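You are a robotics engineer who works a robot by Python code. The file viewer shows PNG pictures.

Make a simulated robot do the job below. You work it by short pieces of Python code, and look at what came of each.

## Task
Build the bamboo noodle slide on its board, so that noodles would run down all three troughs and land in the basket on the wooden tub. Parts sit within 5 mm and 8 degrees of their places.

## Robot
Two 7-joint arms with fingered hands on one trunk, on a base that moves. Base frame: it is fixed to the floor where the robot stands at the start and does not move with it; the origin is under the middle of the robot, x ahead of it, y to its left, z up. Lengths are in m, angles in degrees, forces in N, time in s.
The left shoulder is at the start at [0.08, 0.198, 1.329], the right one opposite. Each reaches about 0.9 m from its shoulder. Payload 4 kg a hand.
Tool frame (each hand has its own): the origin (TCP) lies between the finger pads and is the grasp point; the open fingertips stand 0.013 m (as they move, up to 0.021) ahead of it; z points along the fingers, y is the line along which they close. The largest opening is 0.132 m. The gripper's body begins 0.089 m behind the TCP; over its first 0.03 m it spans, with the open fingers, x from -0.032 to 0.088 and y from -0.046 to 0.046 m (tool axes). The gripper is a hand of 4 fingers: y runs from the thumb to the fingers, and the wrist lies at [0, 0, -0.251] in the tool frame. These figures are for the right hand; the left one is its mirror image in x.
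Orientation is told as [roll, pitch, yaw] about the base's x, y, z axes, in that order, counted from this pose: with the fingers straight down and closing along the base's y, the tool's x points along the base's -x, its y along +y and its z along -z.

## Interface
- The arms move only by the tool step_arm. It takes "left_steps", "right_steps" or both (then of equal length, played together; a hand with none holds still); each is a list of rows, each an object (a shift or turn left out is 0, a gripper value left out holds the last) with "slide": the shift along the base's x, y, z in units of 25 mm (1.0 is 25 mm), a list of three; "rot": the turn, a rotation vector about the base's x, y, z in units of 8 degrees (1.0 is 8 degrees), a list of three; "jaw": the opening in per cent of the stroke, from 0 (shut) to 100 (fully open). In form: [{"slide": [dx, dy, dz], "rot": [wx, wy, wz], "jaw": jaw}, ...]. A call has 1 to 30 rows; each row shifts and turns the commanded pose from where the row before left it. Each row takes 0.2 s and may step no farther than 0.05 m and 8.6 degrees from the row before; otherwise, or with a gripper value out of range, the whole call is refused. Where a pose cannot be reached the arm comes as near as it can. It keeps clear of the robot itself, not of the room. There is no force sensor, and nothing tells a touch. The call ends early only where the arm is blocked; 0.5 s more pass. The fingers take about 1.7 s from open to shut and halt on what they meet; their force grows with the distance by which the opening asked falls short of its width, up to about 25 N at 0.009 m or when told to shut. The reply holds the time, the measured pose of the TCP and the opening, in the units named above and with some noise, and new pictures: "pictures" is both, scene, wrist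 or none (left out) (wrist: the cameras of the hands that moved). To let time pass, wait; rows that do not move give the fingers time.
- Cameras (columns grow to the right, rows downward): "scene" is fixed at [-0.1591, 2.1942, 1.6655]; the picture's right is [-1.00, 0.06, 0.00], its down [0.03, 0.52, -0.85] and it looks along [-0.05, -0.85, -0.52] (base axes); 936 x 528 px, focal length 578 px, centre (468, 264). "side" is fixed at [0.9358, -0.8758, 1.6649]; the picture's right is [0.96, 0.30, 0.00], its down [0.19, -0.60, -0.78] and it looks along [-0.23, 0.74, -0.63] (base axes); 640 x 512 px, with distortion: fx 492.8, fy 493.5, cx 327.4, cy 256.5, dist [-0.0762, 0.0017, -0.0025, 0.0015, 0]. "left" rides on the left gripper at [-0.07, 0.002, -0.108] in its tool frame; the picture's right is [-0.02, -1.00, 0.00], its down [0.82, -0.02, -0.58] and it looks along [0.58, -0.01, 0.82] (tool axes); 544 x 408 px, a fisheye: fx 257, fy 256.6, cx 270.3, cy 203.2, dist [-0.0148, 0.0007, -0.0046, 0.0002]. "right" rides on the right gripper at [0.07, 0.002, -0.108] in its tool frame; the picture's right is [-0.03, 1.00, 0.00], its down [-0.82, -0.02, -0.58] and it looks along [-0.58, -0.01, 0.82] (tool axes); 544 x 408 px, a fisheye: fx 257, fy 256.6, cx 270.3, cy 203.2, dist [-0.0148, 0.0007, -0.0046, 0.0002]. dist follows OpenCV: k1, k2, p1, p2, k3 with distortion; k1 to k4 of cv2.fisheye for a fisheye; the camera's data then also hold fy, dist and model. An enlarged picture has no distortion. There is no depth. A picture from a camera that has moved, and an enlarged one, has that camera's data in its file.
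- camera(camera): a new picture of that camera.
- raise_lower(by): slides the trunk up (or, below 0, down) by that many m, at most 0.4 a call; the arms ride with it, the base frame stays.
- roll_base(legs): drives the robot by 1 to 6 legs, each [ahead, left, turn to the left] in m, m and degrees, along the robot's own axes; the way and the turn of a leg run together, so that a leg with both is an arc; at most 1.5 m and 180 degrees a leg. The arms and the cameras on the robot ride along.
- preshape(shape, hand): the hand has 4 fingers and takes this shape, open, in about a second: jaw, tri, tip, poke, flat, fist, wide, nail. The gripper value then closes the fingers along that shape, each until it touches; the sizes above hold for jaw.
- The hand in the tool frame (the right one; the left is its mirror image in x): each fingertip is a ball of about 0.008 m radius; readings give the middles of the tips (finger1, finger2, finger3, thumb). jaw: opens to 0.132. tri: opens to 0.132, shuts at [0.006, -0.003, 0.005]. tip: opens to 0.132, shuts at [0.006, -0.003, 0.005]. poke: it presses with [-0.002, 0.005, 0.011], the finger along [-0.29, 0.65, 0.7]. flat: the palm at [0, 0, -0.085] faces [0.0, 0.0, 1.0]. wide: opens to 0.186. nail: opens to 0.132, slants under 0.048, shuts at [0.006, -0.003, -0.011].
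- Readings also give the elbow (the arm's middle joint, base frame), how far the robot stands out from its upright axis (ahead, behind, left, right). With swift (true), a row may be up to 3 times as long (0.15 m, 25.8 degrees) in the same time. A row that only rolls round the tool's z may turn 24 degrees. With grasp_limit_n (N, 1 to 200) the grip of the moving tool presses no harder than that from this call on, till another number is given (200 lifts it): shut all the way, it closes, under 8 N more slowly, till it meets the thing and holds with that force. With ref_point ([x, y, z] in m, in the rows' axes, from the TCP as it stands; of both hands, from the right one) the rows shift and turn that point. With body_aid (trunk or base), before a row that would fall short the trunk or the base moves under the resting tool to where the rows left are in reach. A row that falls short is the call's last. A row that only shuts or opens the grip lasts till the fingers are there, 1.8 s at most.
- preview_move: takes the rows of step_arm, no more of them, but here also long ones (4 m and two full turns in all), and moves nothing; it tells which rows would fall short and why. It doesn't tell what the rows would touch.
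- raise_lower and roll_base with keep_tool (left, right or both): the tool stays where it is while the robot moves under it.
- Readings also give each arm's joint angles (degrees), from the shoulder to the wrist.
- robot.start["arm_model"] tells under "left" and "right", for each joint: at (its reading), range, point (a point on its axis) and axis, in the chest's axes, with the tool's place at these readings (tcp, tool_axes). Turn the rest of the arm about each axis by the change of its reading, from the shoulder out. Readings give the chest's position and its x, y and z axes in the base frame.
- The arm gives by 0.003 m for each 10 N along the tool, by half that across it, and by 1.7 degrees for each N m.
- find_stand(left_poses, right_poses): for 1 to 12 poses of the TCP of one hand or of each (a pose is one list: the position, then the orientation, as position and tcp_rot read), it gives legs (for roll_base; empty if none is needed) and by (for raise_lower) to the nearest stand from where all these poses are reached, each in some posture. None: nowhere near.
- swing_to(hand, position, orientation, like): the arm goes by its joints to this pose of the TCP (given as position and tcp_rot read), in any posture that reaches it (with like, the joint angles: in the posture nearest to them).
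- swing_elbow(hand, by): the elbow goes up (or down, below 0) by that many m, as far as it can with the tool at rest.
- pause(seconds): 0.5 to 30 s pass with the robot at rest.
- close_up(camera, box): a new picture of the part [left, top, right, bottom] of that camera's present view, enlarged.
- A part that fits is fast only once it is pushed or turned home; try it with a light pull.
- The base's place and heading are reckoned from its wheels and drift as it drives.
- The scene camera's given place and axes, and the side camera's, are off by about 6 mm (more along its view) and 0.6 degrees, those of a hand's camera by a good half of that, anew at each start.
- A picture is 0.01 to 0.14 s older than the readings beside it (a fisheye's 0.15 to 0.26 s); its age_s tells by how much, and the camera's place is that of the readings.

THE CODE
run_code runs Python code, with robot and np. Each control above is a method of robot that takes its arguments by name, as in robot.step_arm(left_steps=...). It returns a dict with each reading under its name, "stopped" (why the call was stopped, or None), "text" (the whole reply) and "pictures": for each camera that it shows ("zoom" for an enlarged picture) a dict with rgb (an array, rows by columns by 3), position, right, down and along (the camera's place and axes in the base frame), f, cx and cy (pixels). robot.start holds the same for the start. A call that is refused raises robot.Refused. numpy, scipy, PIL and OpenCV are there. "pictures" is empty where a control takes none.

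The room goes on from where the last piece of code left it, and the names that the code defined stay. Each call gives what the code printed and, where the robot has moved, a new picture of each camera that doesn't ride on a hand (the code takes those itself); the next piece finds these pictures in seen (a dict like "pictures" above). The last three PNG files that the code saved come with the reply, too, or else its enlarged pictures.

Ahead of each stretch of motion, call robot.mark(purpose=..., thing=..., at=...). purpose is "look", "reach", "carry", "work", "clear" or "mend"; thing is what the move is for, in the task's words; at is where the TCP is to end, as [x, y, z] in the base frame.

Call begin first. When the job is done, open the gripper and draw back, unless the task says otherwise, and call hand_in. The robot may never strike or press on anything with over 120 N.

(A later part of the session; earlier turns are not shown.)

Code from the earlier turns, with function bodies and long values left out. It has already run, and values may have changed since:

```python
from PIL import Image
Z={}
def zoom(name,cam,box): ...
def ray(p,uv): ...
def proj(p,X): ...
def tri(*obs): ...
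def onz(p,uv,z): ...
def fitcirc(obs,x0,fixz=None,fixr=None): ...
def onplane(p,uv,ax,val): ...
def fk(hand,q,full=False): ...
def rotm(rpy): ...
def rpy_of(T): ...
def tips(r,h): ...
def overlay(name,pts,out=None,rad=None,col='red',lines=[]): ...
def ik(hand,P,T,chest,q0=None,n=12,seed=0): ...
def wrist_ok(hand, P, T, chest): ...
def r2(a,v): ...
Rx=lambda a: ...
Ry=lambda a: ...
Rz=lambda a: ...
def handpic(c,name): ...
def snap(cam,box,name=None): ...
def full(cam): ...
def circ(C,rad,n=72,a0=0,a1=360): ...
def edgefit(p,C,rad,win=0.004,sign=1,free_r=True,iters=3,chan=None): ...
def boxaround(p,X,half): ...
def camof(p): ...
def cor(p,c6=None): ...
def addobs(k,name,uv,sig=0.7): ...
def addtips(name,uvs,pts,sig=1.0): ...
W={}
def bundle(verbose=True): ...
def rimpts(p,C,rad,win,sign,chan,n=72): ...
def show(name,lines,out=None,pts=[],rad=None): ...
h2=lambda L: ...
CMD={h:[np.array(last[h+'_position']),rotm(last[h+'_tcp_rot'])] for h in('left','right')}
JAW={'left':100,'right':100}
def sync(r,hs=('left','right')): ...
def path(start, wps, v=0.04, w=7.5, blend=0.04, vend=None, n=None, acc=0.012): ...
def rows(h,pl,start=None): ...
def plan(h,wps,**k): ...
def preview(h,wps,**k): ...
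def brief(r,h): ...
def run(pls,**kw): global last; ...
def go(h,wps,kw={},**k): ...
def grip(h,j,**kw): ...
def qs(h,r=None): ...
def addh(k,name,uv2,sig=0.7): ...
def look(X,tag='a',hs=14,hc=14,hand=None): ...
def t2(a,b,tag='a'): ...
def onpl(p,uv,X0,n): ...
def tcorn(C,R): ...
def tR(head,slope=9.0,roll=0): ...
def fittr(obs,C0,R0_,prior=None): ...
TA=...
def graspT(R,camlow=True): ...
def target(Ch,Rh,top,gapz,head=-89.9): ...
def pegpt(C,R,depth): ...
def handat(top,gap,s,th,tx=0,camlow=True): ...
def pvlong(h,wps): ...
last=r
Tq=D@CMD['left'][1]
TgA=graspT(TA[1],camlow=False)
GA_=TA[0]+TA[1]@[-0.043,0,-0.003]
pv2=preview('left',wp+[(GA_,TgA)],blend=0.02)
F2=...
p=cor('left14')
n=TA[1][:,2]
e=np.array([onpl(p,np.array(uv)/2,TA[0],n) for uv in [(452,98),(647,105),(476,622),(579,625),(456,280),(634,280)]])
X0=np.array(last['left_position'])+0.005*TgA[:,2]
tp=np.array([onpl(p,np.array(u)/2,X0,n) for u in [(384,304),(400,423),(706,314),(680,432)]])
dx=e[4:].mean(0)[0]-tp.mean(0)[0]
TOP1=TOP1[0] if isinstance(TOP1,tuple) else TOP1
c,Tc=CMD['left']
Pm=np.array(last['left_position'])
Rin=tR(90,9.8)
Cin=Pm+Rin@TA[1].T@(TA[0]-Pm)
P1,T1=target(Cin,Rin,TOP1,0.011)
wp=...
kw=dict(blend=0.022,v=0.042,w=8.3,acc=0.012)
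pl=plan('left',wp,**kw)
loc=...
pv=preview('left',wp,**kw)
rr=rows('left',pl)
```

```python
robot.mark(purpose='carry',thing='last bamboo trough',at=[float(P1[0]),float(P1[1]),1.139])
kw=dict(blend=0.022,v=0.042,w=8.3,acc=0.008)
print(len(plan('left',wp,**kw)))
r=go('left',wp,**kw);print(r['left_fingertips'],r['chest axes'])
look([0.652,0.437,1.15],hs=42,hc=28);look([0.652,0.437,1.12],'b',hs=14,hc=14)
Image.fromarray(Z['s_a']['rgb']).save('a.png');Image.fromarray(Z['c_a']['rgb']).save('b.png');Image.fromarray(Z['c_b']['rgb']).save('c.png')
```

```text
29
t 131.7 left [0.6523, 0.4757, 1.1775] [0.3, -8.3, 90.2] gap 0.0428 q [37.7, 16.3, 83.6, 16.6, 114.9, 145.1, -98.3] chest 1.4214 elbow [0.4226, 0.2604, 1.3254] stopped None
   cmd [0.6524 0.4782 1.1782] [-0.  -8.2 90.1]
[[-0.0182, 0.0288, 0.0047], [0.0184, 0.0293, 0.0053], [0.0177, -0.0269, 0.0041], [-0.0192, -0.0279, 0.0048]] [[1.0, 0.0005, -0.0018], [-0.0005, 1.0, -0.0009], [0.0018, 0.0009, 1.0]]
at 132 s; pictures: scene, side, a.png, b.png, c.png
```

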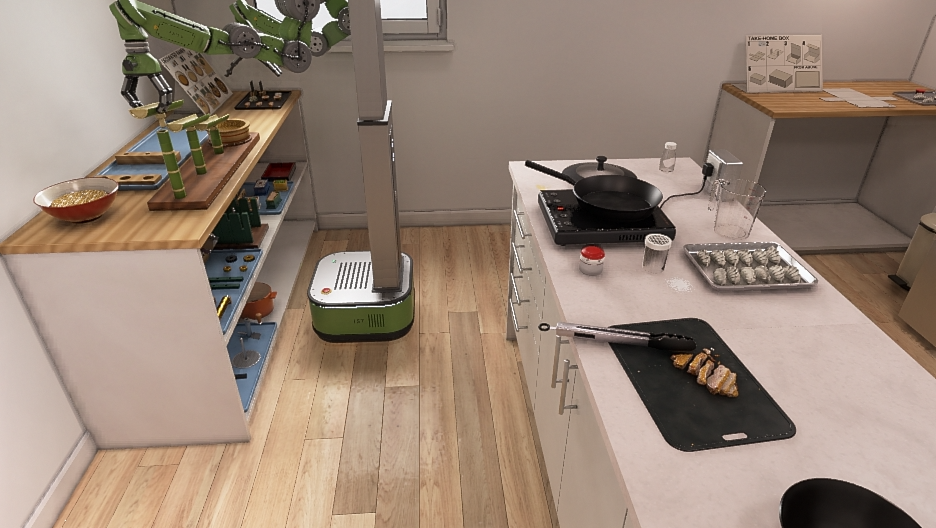

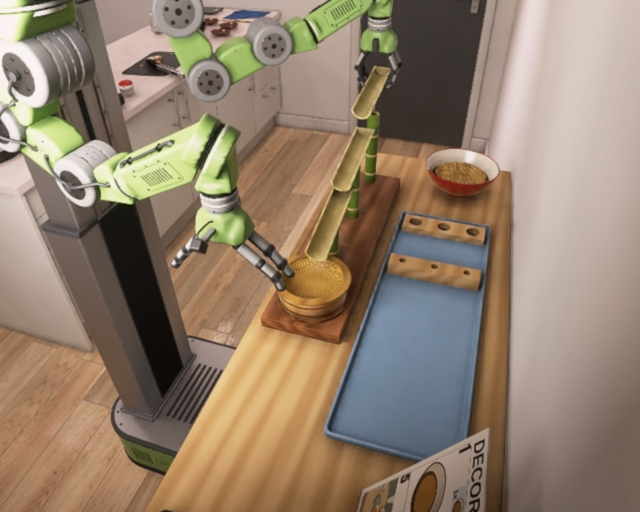

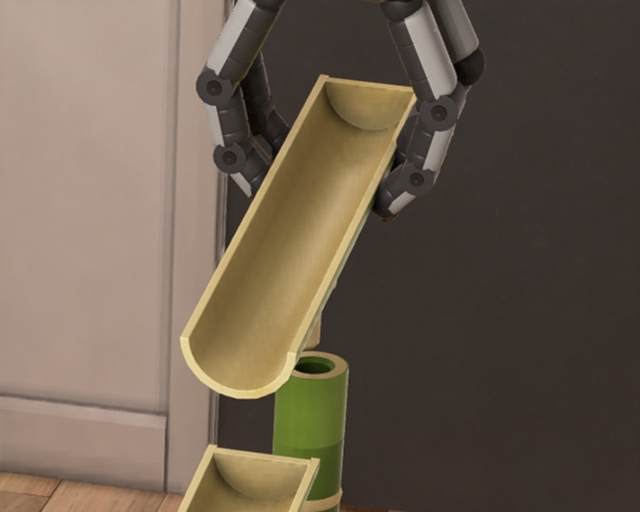

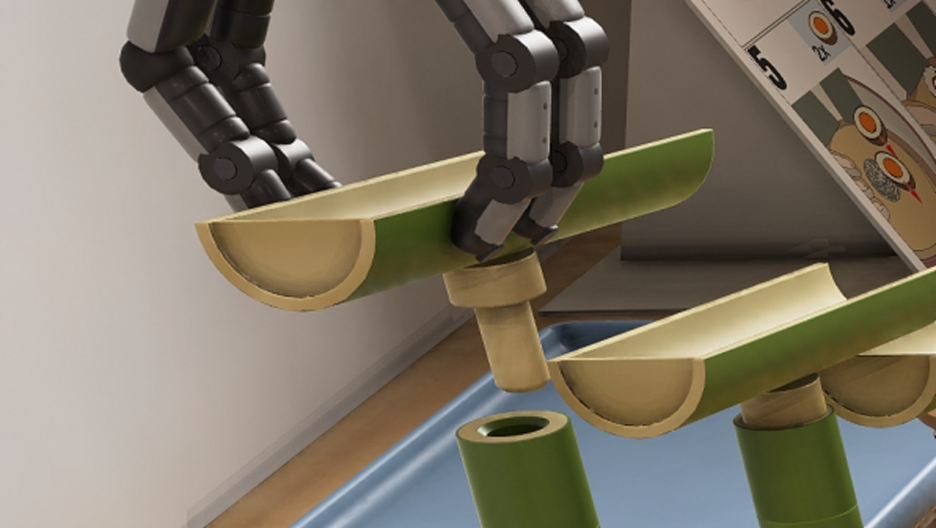

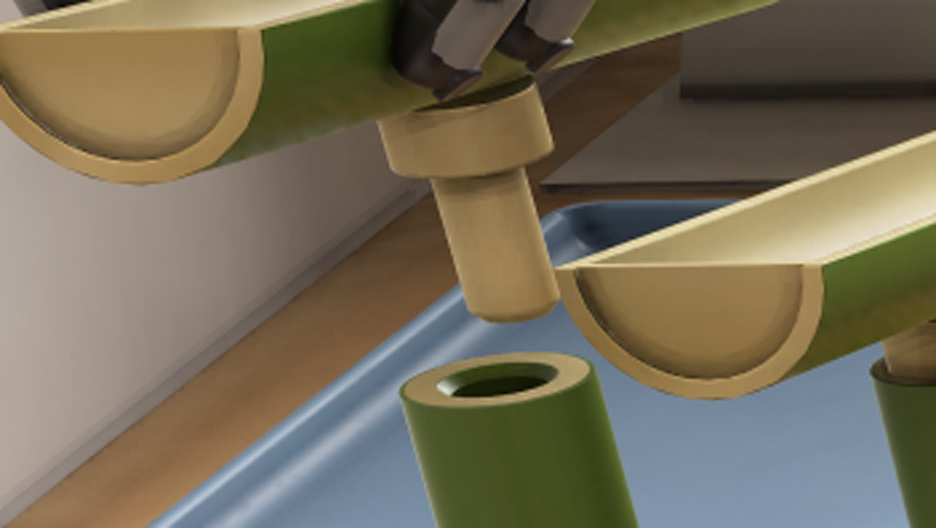

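```python
Ch,Rh=fittr([('hiR','s_a',(320,75)),('hiL','s_a',(418,88)),('loR','s_a',(180,338)),('loL','s_a',(297,354)),('hiL','c_a',(194,224)),('hiR','c_a',(374,220)),('loR','c_a',(712,128)),('hiR','c_b',(261,28))],[0.65,0.43,1.17],tR(-90))
tip=pegpt(Ch,Rh,0.028);seen_tip=onplane(cor('c_b'),(516,309),1,tip[1]);print('tip',tip,'top',TOP1,seen_tip,'axis',Rh@Ry(-9)[:,2])
print('seat',onplane(cor('c_b'),(473,161),1,tip[1]),pegpt(Ch,Rh,0),'top now',tri((cor('s_a'),(312,365)),(cor('c_b'),(497,379))))
```

```text
C [0.6478 0.4288 1.1757] head,slope,roll [-90.7   9.1  -1.2] res [0.7 3.  0.5 0.2 0.9 0.9 0.7 0.8]
tip [0.6464 0.4331 1.11  ] top [0.6523 0.4372 1.0973] [0.6475 0.4331 1.1096] axis [ 0.0211 -0.0016  0.9998]
seat [0.648  0.4331 1.1377] [0.647  0.4331 1.138 ] top now (array([0.6522, 0.437 , 1.0973]), [0.0004329683113520066, 0.00043296831135224503])
at 132 s; pictures: none, as the robot has not moved
```

```python
Ch,Rh=fittr([('hiR','s_a',(320,75)),('loR','s_a',(180,338)),('loL','s_a',(297,354)),('hiL','c_a',(194,224)),('hiR','c_a',(374,220)),('loR','c_a',(712,128)),('hiR','c_b',(261,28))],[0.65,0.43,1.17],tR(-90))
tip=pegpt(Ch,Rh,0.028);seen_tip=onplane(cor('c_b'),(516,309),1,tip[1]);tipm=(tip+seen_tip)/2;print(tip,seen_tip)
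D=Rz(0.7)@Ry(-1.0);Pm=np.array(last['left_position']);Tq=D@CMD['left'][1]
c=CMD['left'][0]+(TOP1-D@(tipm-Pm)-Pm);print(c)
r=go('left',[(c+[0,0,0.0045],Tq)],v=0.006,vend=0.003)
look([0.652,0.437,1.15],hs=42,hc=28);look([0.652,0.437,1.12],'b',hs=14,hc=14)
Image.fromarray(Z['s_a']['rgb']).save('a.png');Image.fromarray(Z['c_a']['rgb']).save('b.png');Image.fromarray(Z['c_b']['rgb']).save('c.png')
```

```text
C [0.6484 0.4282 1.1758] head,slope,roll [-90.9   9.1  -0.9] res [0.4 0.5 0.2 0.2 0.2 0.6 0.2]
[0.6474 0.4325 1.1101] [0.6478 0.4325 1.1094]
[0.6555 0.4829 1.1658]
t 132.6 left [0.6541, 0.4801, 1.1702] [-0.8, -8.2, 91.2] gap 0.0428 q [38.3, 15.9, 81.4, 19.2, 117.1, 143.4, -96.3] chest 1.4213 elbow [0.422, 0.266, 1.3195] stopped None
   cmd [0.6555 0.4829 1.1703] [-1.  -8.2 91. ]
at 133 s; pictures: scene, side, a.png, b.png, c.png
```

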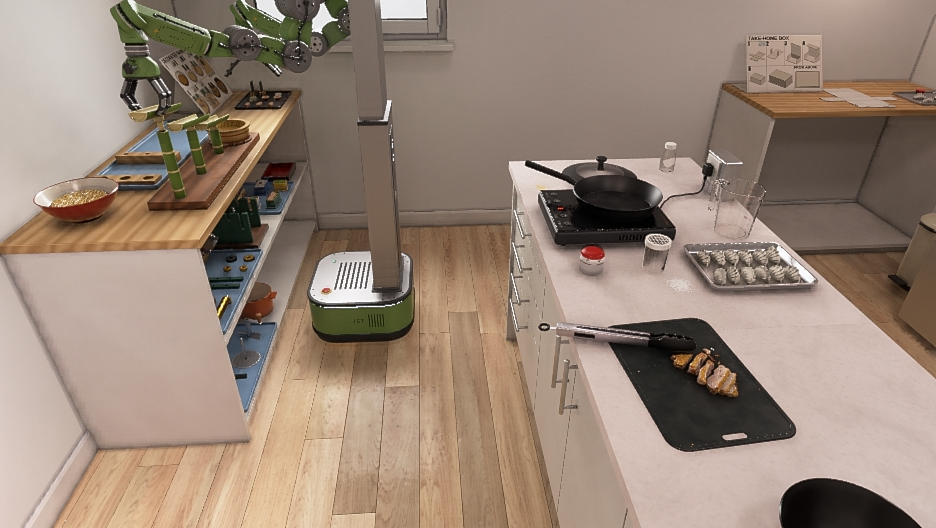

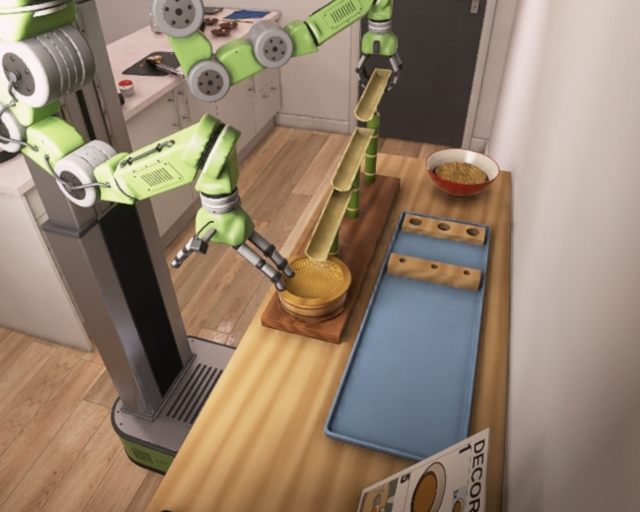

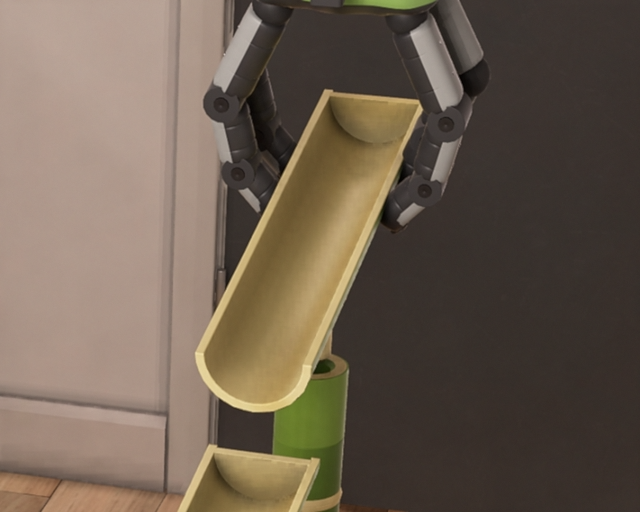

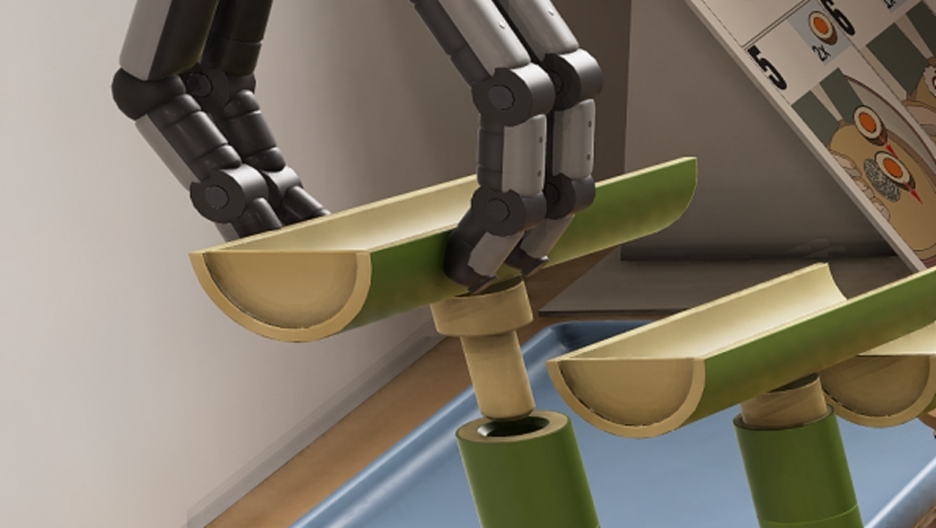

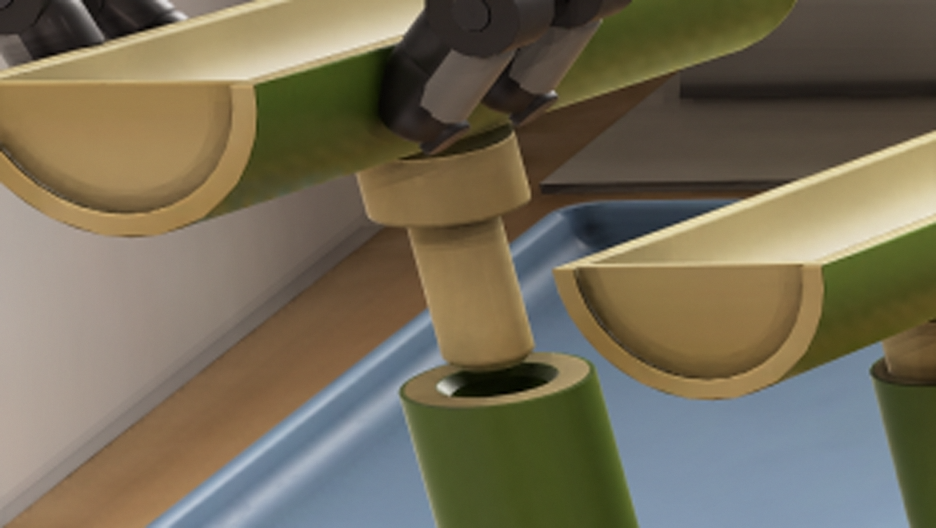

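```python
Ch,Rh=fittr([('hiR','s_a',(326,90)),('loR','s_a',(196,352)),('loL','s_a',(312,365)),('hiL','c_a',(189,254)),('hiR','c_a',(370,252)),('loR','c_a',(696,157)),('hiR','c_b',(254,84))],[0.65,0.43,1.17],tR(-90))
tip=pegpt(Ch,Rh,0.028);seen_tip=onplane(cor('c_b'),(490,358),1,tip[1]);tipm=(tip+seen_tip)/2;print(tip,seen_tip,TOP1)
d=TOP1-tipm
if np.abs(d[:2]).max()<0.0025:
    c=CMD['left'][0]+[d[0]*0.7,d[1]*0.7,0]
    r=go('left',[(c+[0,0,-0.002],Tq),(c+[0,0,d[2]-0.029],Tq)],v=0.007,vend=0.003,blend=0.001);print(r['left_fingertips'])
    look([0.652,0.437,1.12],hs=42,hc=28);handpic('left','left16');Z['left16']['cam']='left'
```

```text
C [0.652  0.4334 1.1684] head,slope,roll [-89.9   8.9   0.5] res [0.5 0.1 0.4 0.4 0.3 0.5 0.2]
[0.6526 0.4375 1.1027] [0.6526 0.4375 1.1016] [0.6523 0.4372 1.0973]
t 134.2 left [0.6556, 0.4807, 1.1362] [-0.8, -8.2, 91.2] gap 0.0428 q [38.2, 12.7, 77.5, 24.0, 120.5, 139.0, -92.7] chest 1.4214 elbow [0.4201, 0.2631, 1.2939] stopped None
   cmd [0.6553 0.4826 1.1365] [-1.  -8.2 91. ]
[[-0.0182, 0.0288, 0.0047], [0.0184, 0.0293, 0.0053], [0.0177, -0.0269, 0.0041], [-0.0192, -0.0279, 0.0048]]
at 134 s; pictures: scene, side, s_a.png, c_a.png, left16.png
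```

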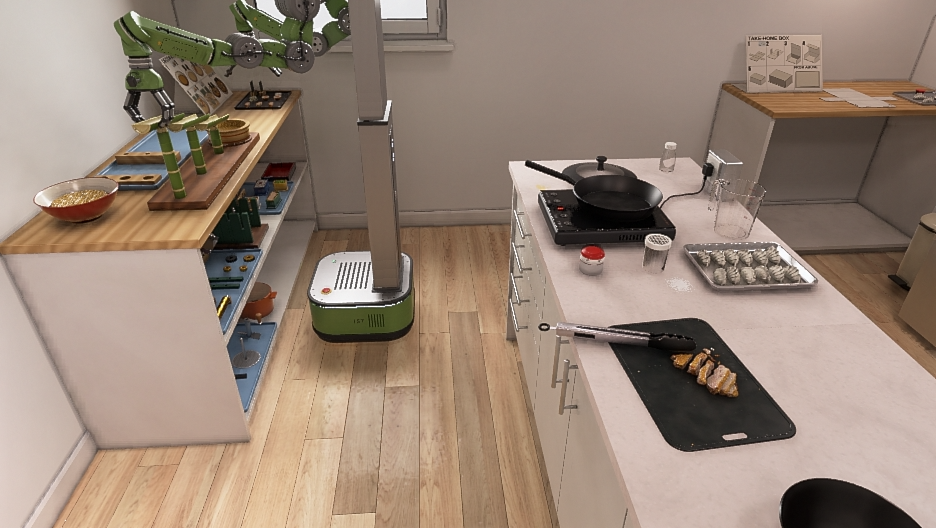

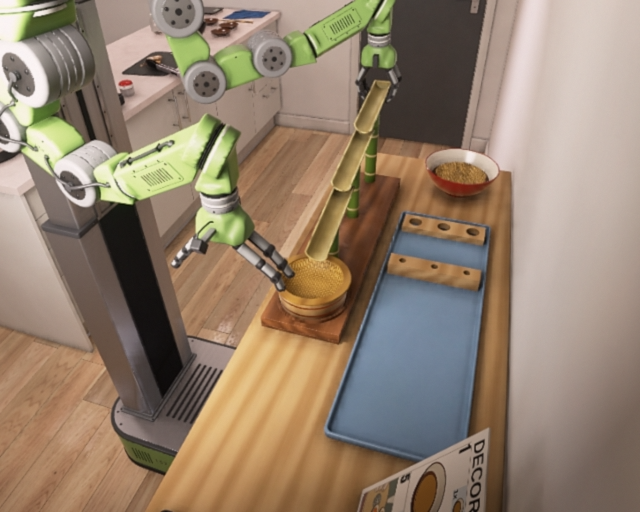

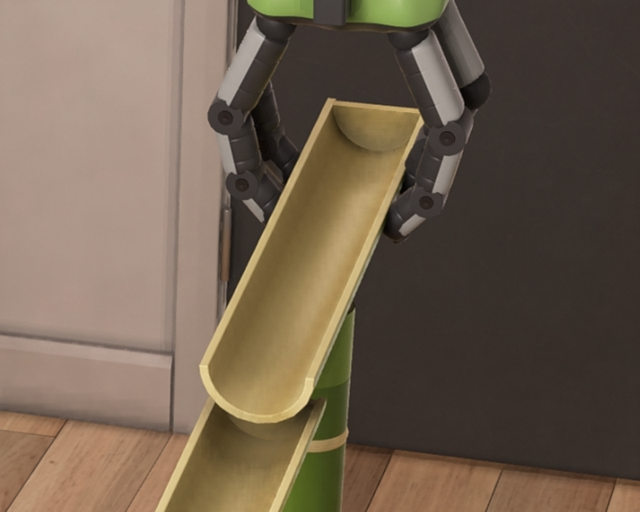

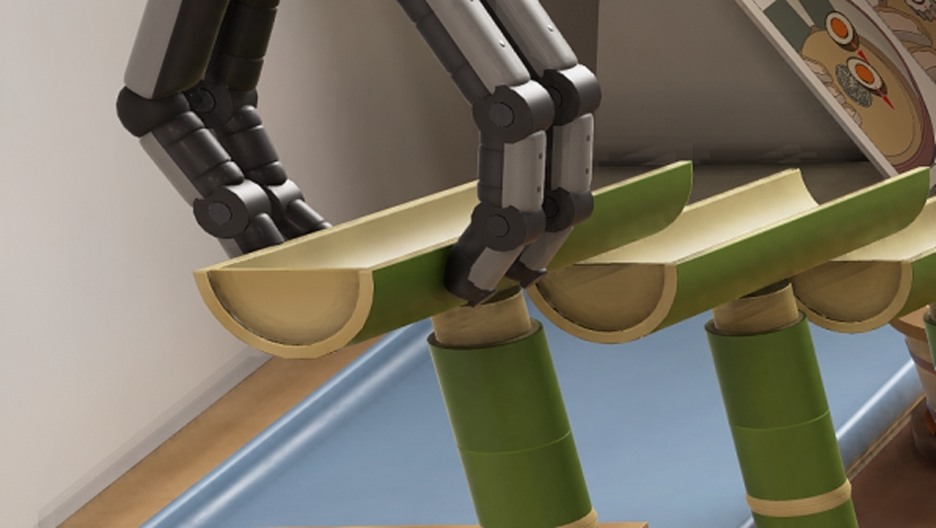

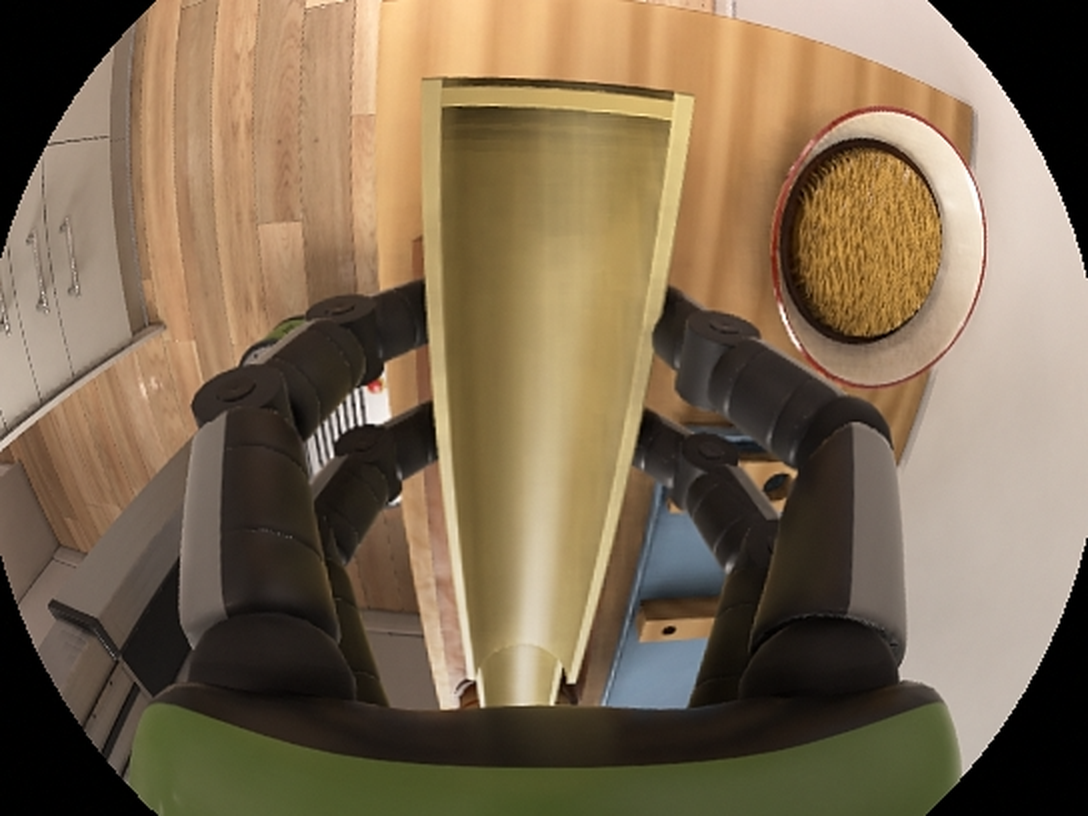

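```python
c=CMD['left'][0];JAW['left']=55
wp=[([c[0],c[1],1.195],Tq),([0.50,0.53,1.195],Tq,100)]
pv=preview('left',wp,blend=0.015);JAW['left']=0
if 'every row' in pv['text']:
    robot.mark(purpose='clear',thing='last bamboo trough',at=[0.50,0.53,1.195])
    r=grip('left',55)
    r=go('left',wp,blend=0.015)
    zoom('s_f1','side',[325,70,415,195]);zoom('s_f2','side',[262,175,382,335]);zoom('c_f','scene',[125,100,265,205])
```

```text
9 every row is in reach
left fingertips at the last pose, as now bent (base frame): [[0.47, 0.546, 1.192], [0.47, 0.51, 1.187], [0.527, 0.511, 1.188], [0.527, 0.548, 1.193]]
t 135.5 left [0.6555, 0.4805, 1.1364] [-0.9, -8.2, 91.2] gap 0.0713 q [38.3, 12.8, 77.5, 24.0, 120.5, 139.0, -92.7] chest 1.4214 elbow [0.4201, 0.2631, 1.2939] stopped None
   cmd [0.6553 0.4826 1.1365] [-1.  -8.2 91. ]
t 137.9 left [0.501, 0.5287, 1.1947] [-0.9, -8.2, 91.2] gap 0.1306 q [56.4, -2.6, 96.3, 31.6, 102.2, 163.1, -131.0] chest 1.4186 elbow [0.3459, 0.2666, 1.299] stopped None
   cmd [0.5   0.53  1.195] [-1.  -8.2 91. ]
at 138 s; pictures: scene, side, s_f1.png, s_f2.png, c_f.png
```

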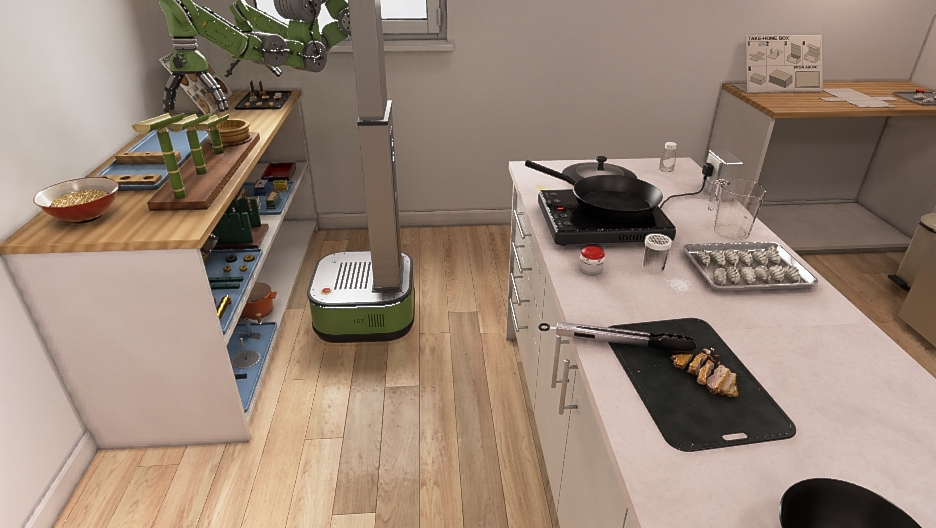

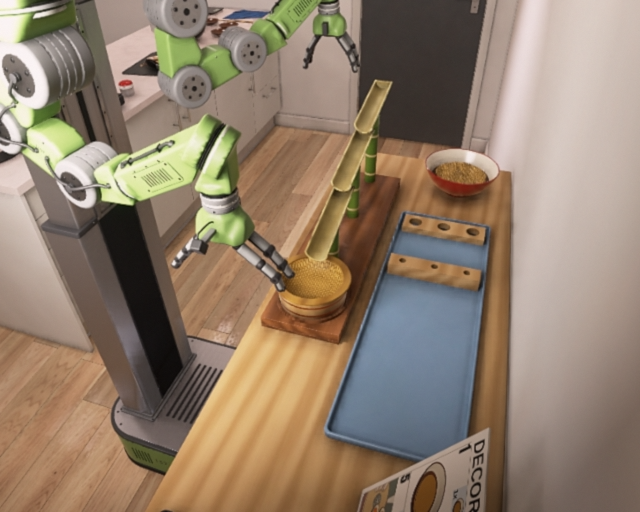

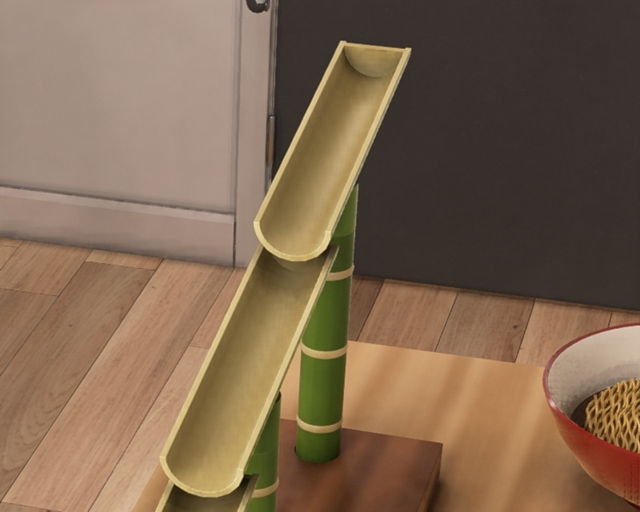

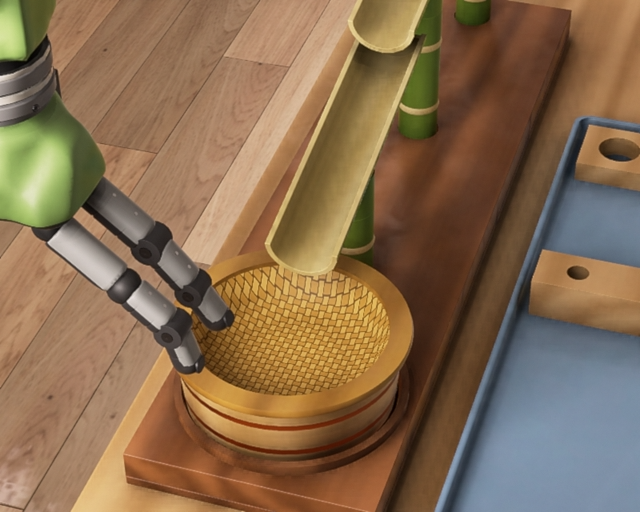

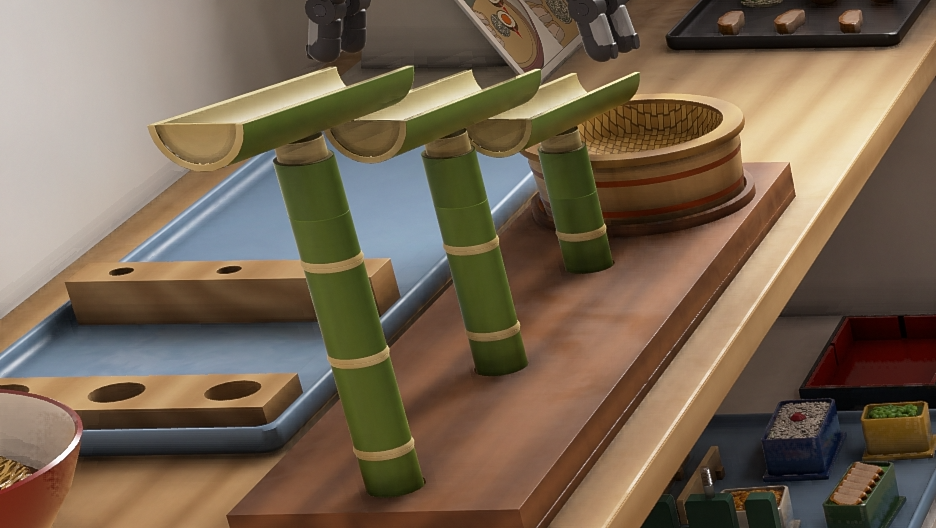

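```python
F1=fittr([('hiR','s_f1',(341,41)),('hiL','s_f1',(411,48)),('loR','s_f1',(254,221)),('loL','s_f1',(331,231)),('hiL','c_f',(148,126)),('hiR','c_f',(243,124)),('loR','c_f',(413,65))],[0.653,0.43,1.13],tR(-90))
F2=fittr([('loR','s_f1',(160,457)),('loL','s_f1',(244,471)),('hiL','c_f',(326,123)),('hiR','c_f',(406,121)),('loR','c_f',(541,69))],[0.653,0.23,1.07],tR(-90))
F3=fittr([('loR','s_f2',(265,244)),('loL','s_f2',(338,257)),('hiR','c_f',(531,119)),('hiL','c_f',(462,121)),('loR','c_f',(639,72))],[0.653,0.03,1.01],tR(-90))
for F,h in((F1,'h1'),(F2,'h2'),(F3,'h3')):
    print(h,'seat',pegpt(*F,0),'off mm',((pegpt(*F,0)-W[h])[:2]*1000).round(1),'lip',F[0]+F[1]@[0.12,0,-0.023])
print('basket',fitcirc([(cor('s_f2'),[(414,335),(295,409),(220,393),(370,390),(385,280),(225,262)]),(cor('c_f'),[(745,118),(690,94),(620,158),(700,142)])],[0.652,-0.109,0.942,0.086],fixr=0.0855)[0])
```

```text
C [0.6526 0.4332 1.1348] head,slope,roll [-89.9   8.8  -0.1] res [0.3 0.1 0.  0.5 0.4 0.2 0.6]
C [0.6507 0.2318 1.0726] head,slope,roll [-89.5   9.   -0.8] res [0.1 0.3 1.5 1.3 0.5]
C [0.6523 0.0324 1.0112] head,slope,roll [-88.8   9.   -0.5] res [0.4 0.3 2.3 2.5 0.8]
h1 seat [0.6525 0.4373 1.0971] off mm [1.1 1.7] lip [0.6528 0.3181 1.0937]
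h2 seat [0.6501 0.236  1.0349] off mm [-1.8  0.5] lip [0.6514 0.1169 1.0311]
h3 seat [0.6519 0.0366 0.9735] off mm [-0.7  1.1] lip [ 0.6544 -0.0825  0.9698]
basket [ 0.6525 -0.1083  0.9447  0.086 ]
at 138 s; pictures: none, as the robot has not moved
```

Request:
hand_in()

```text
Handed in.
```

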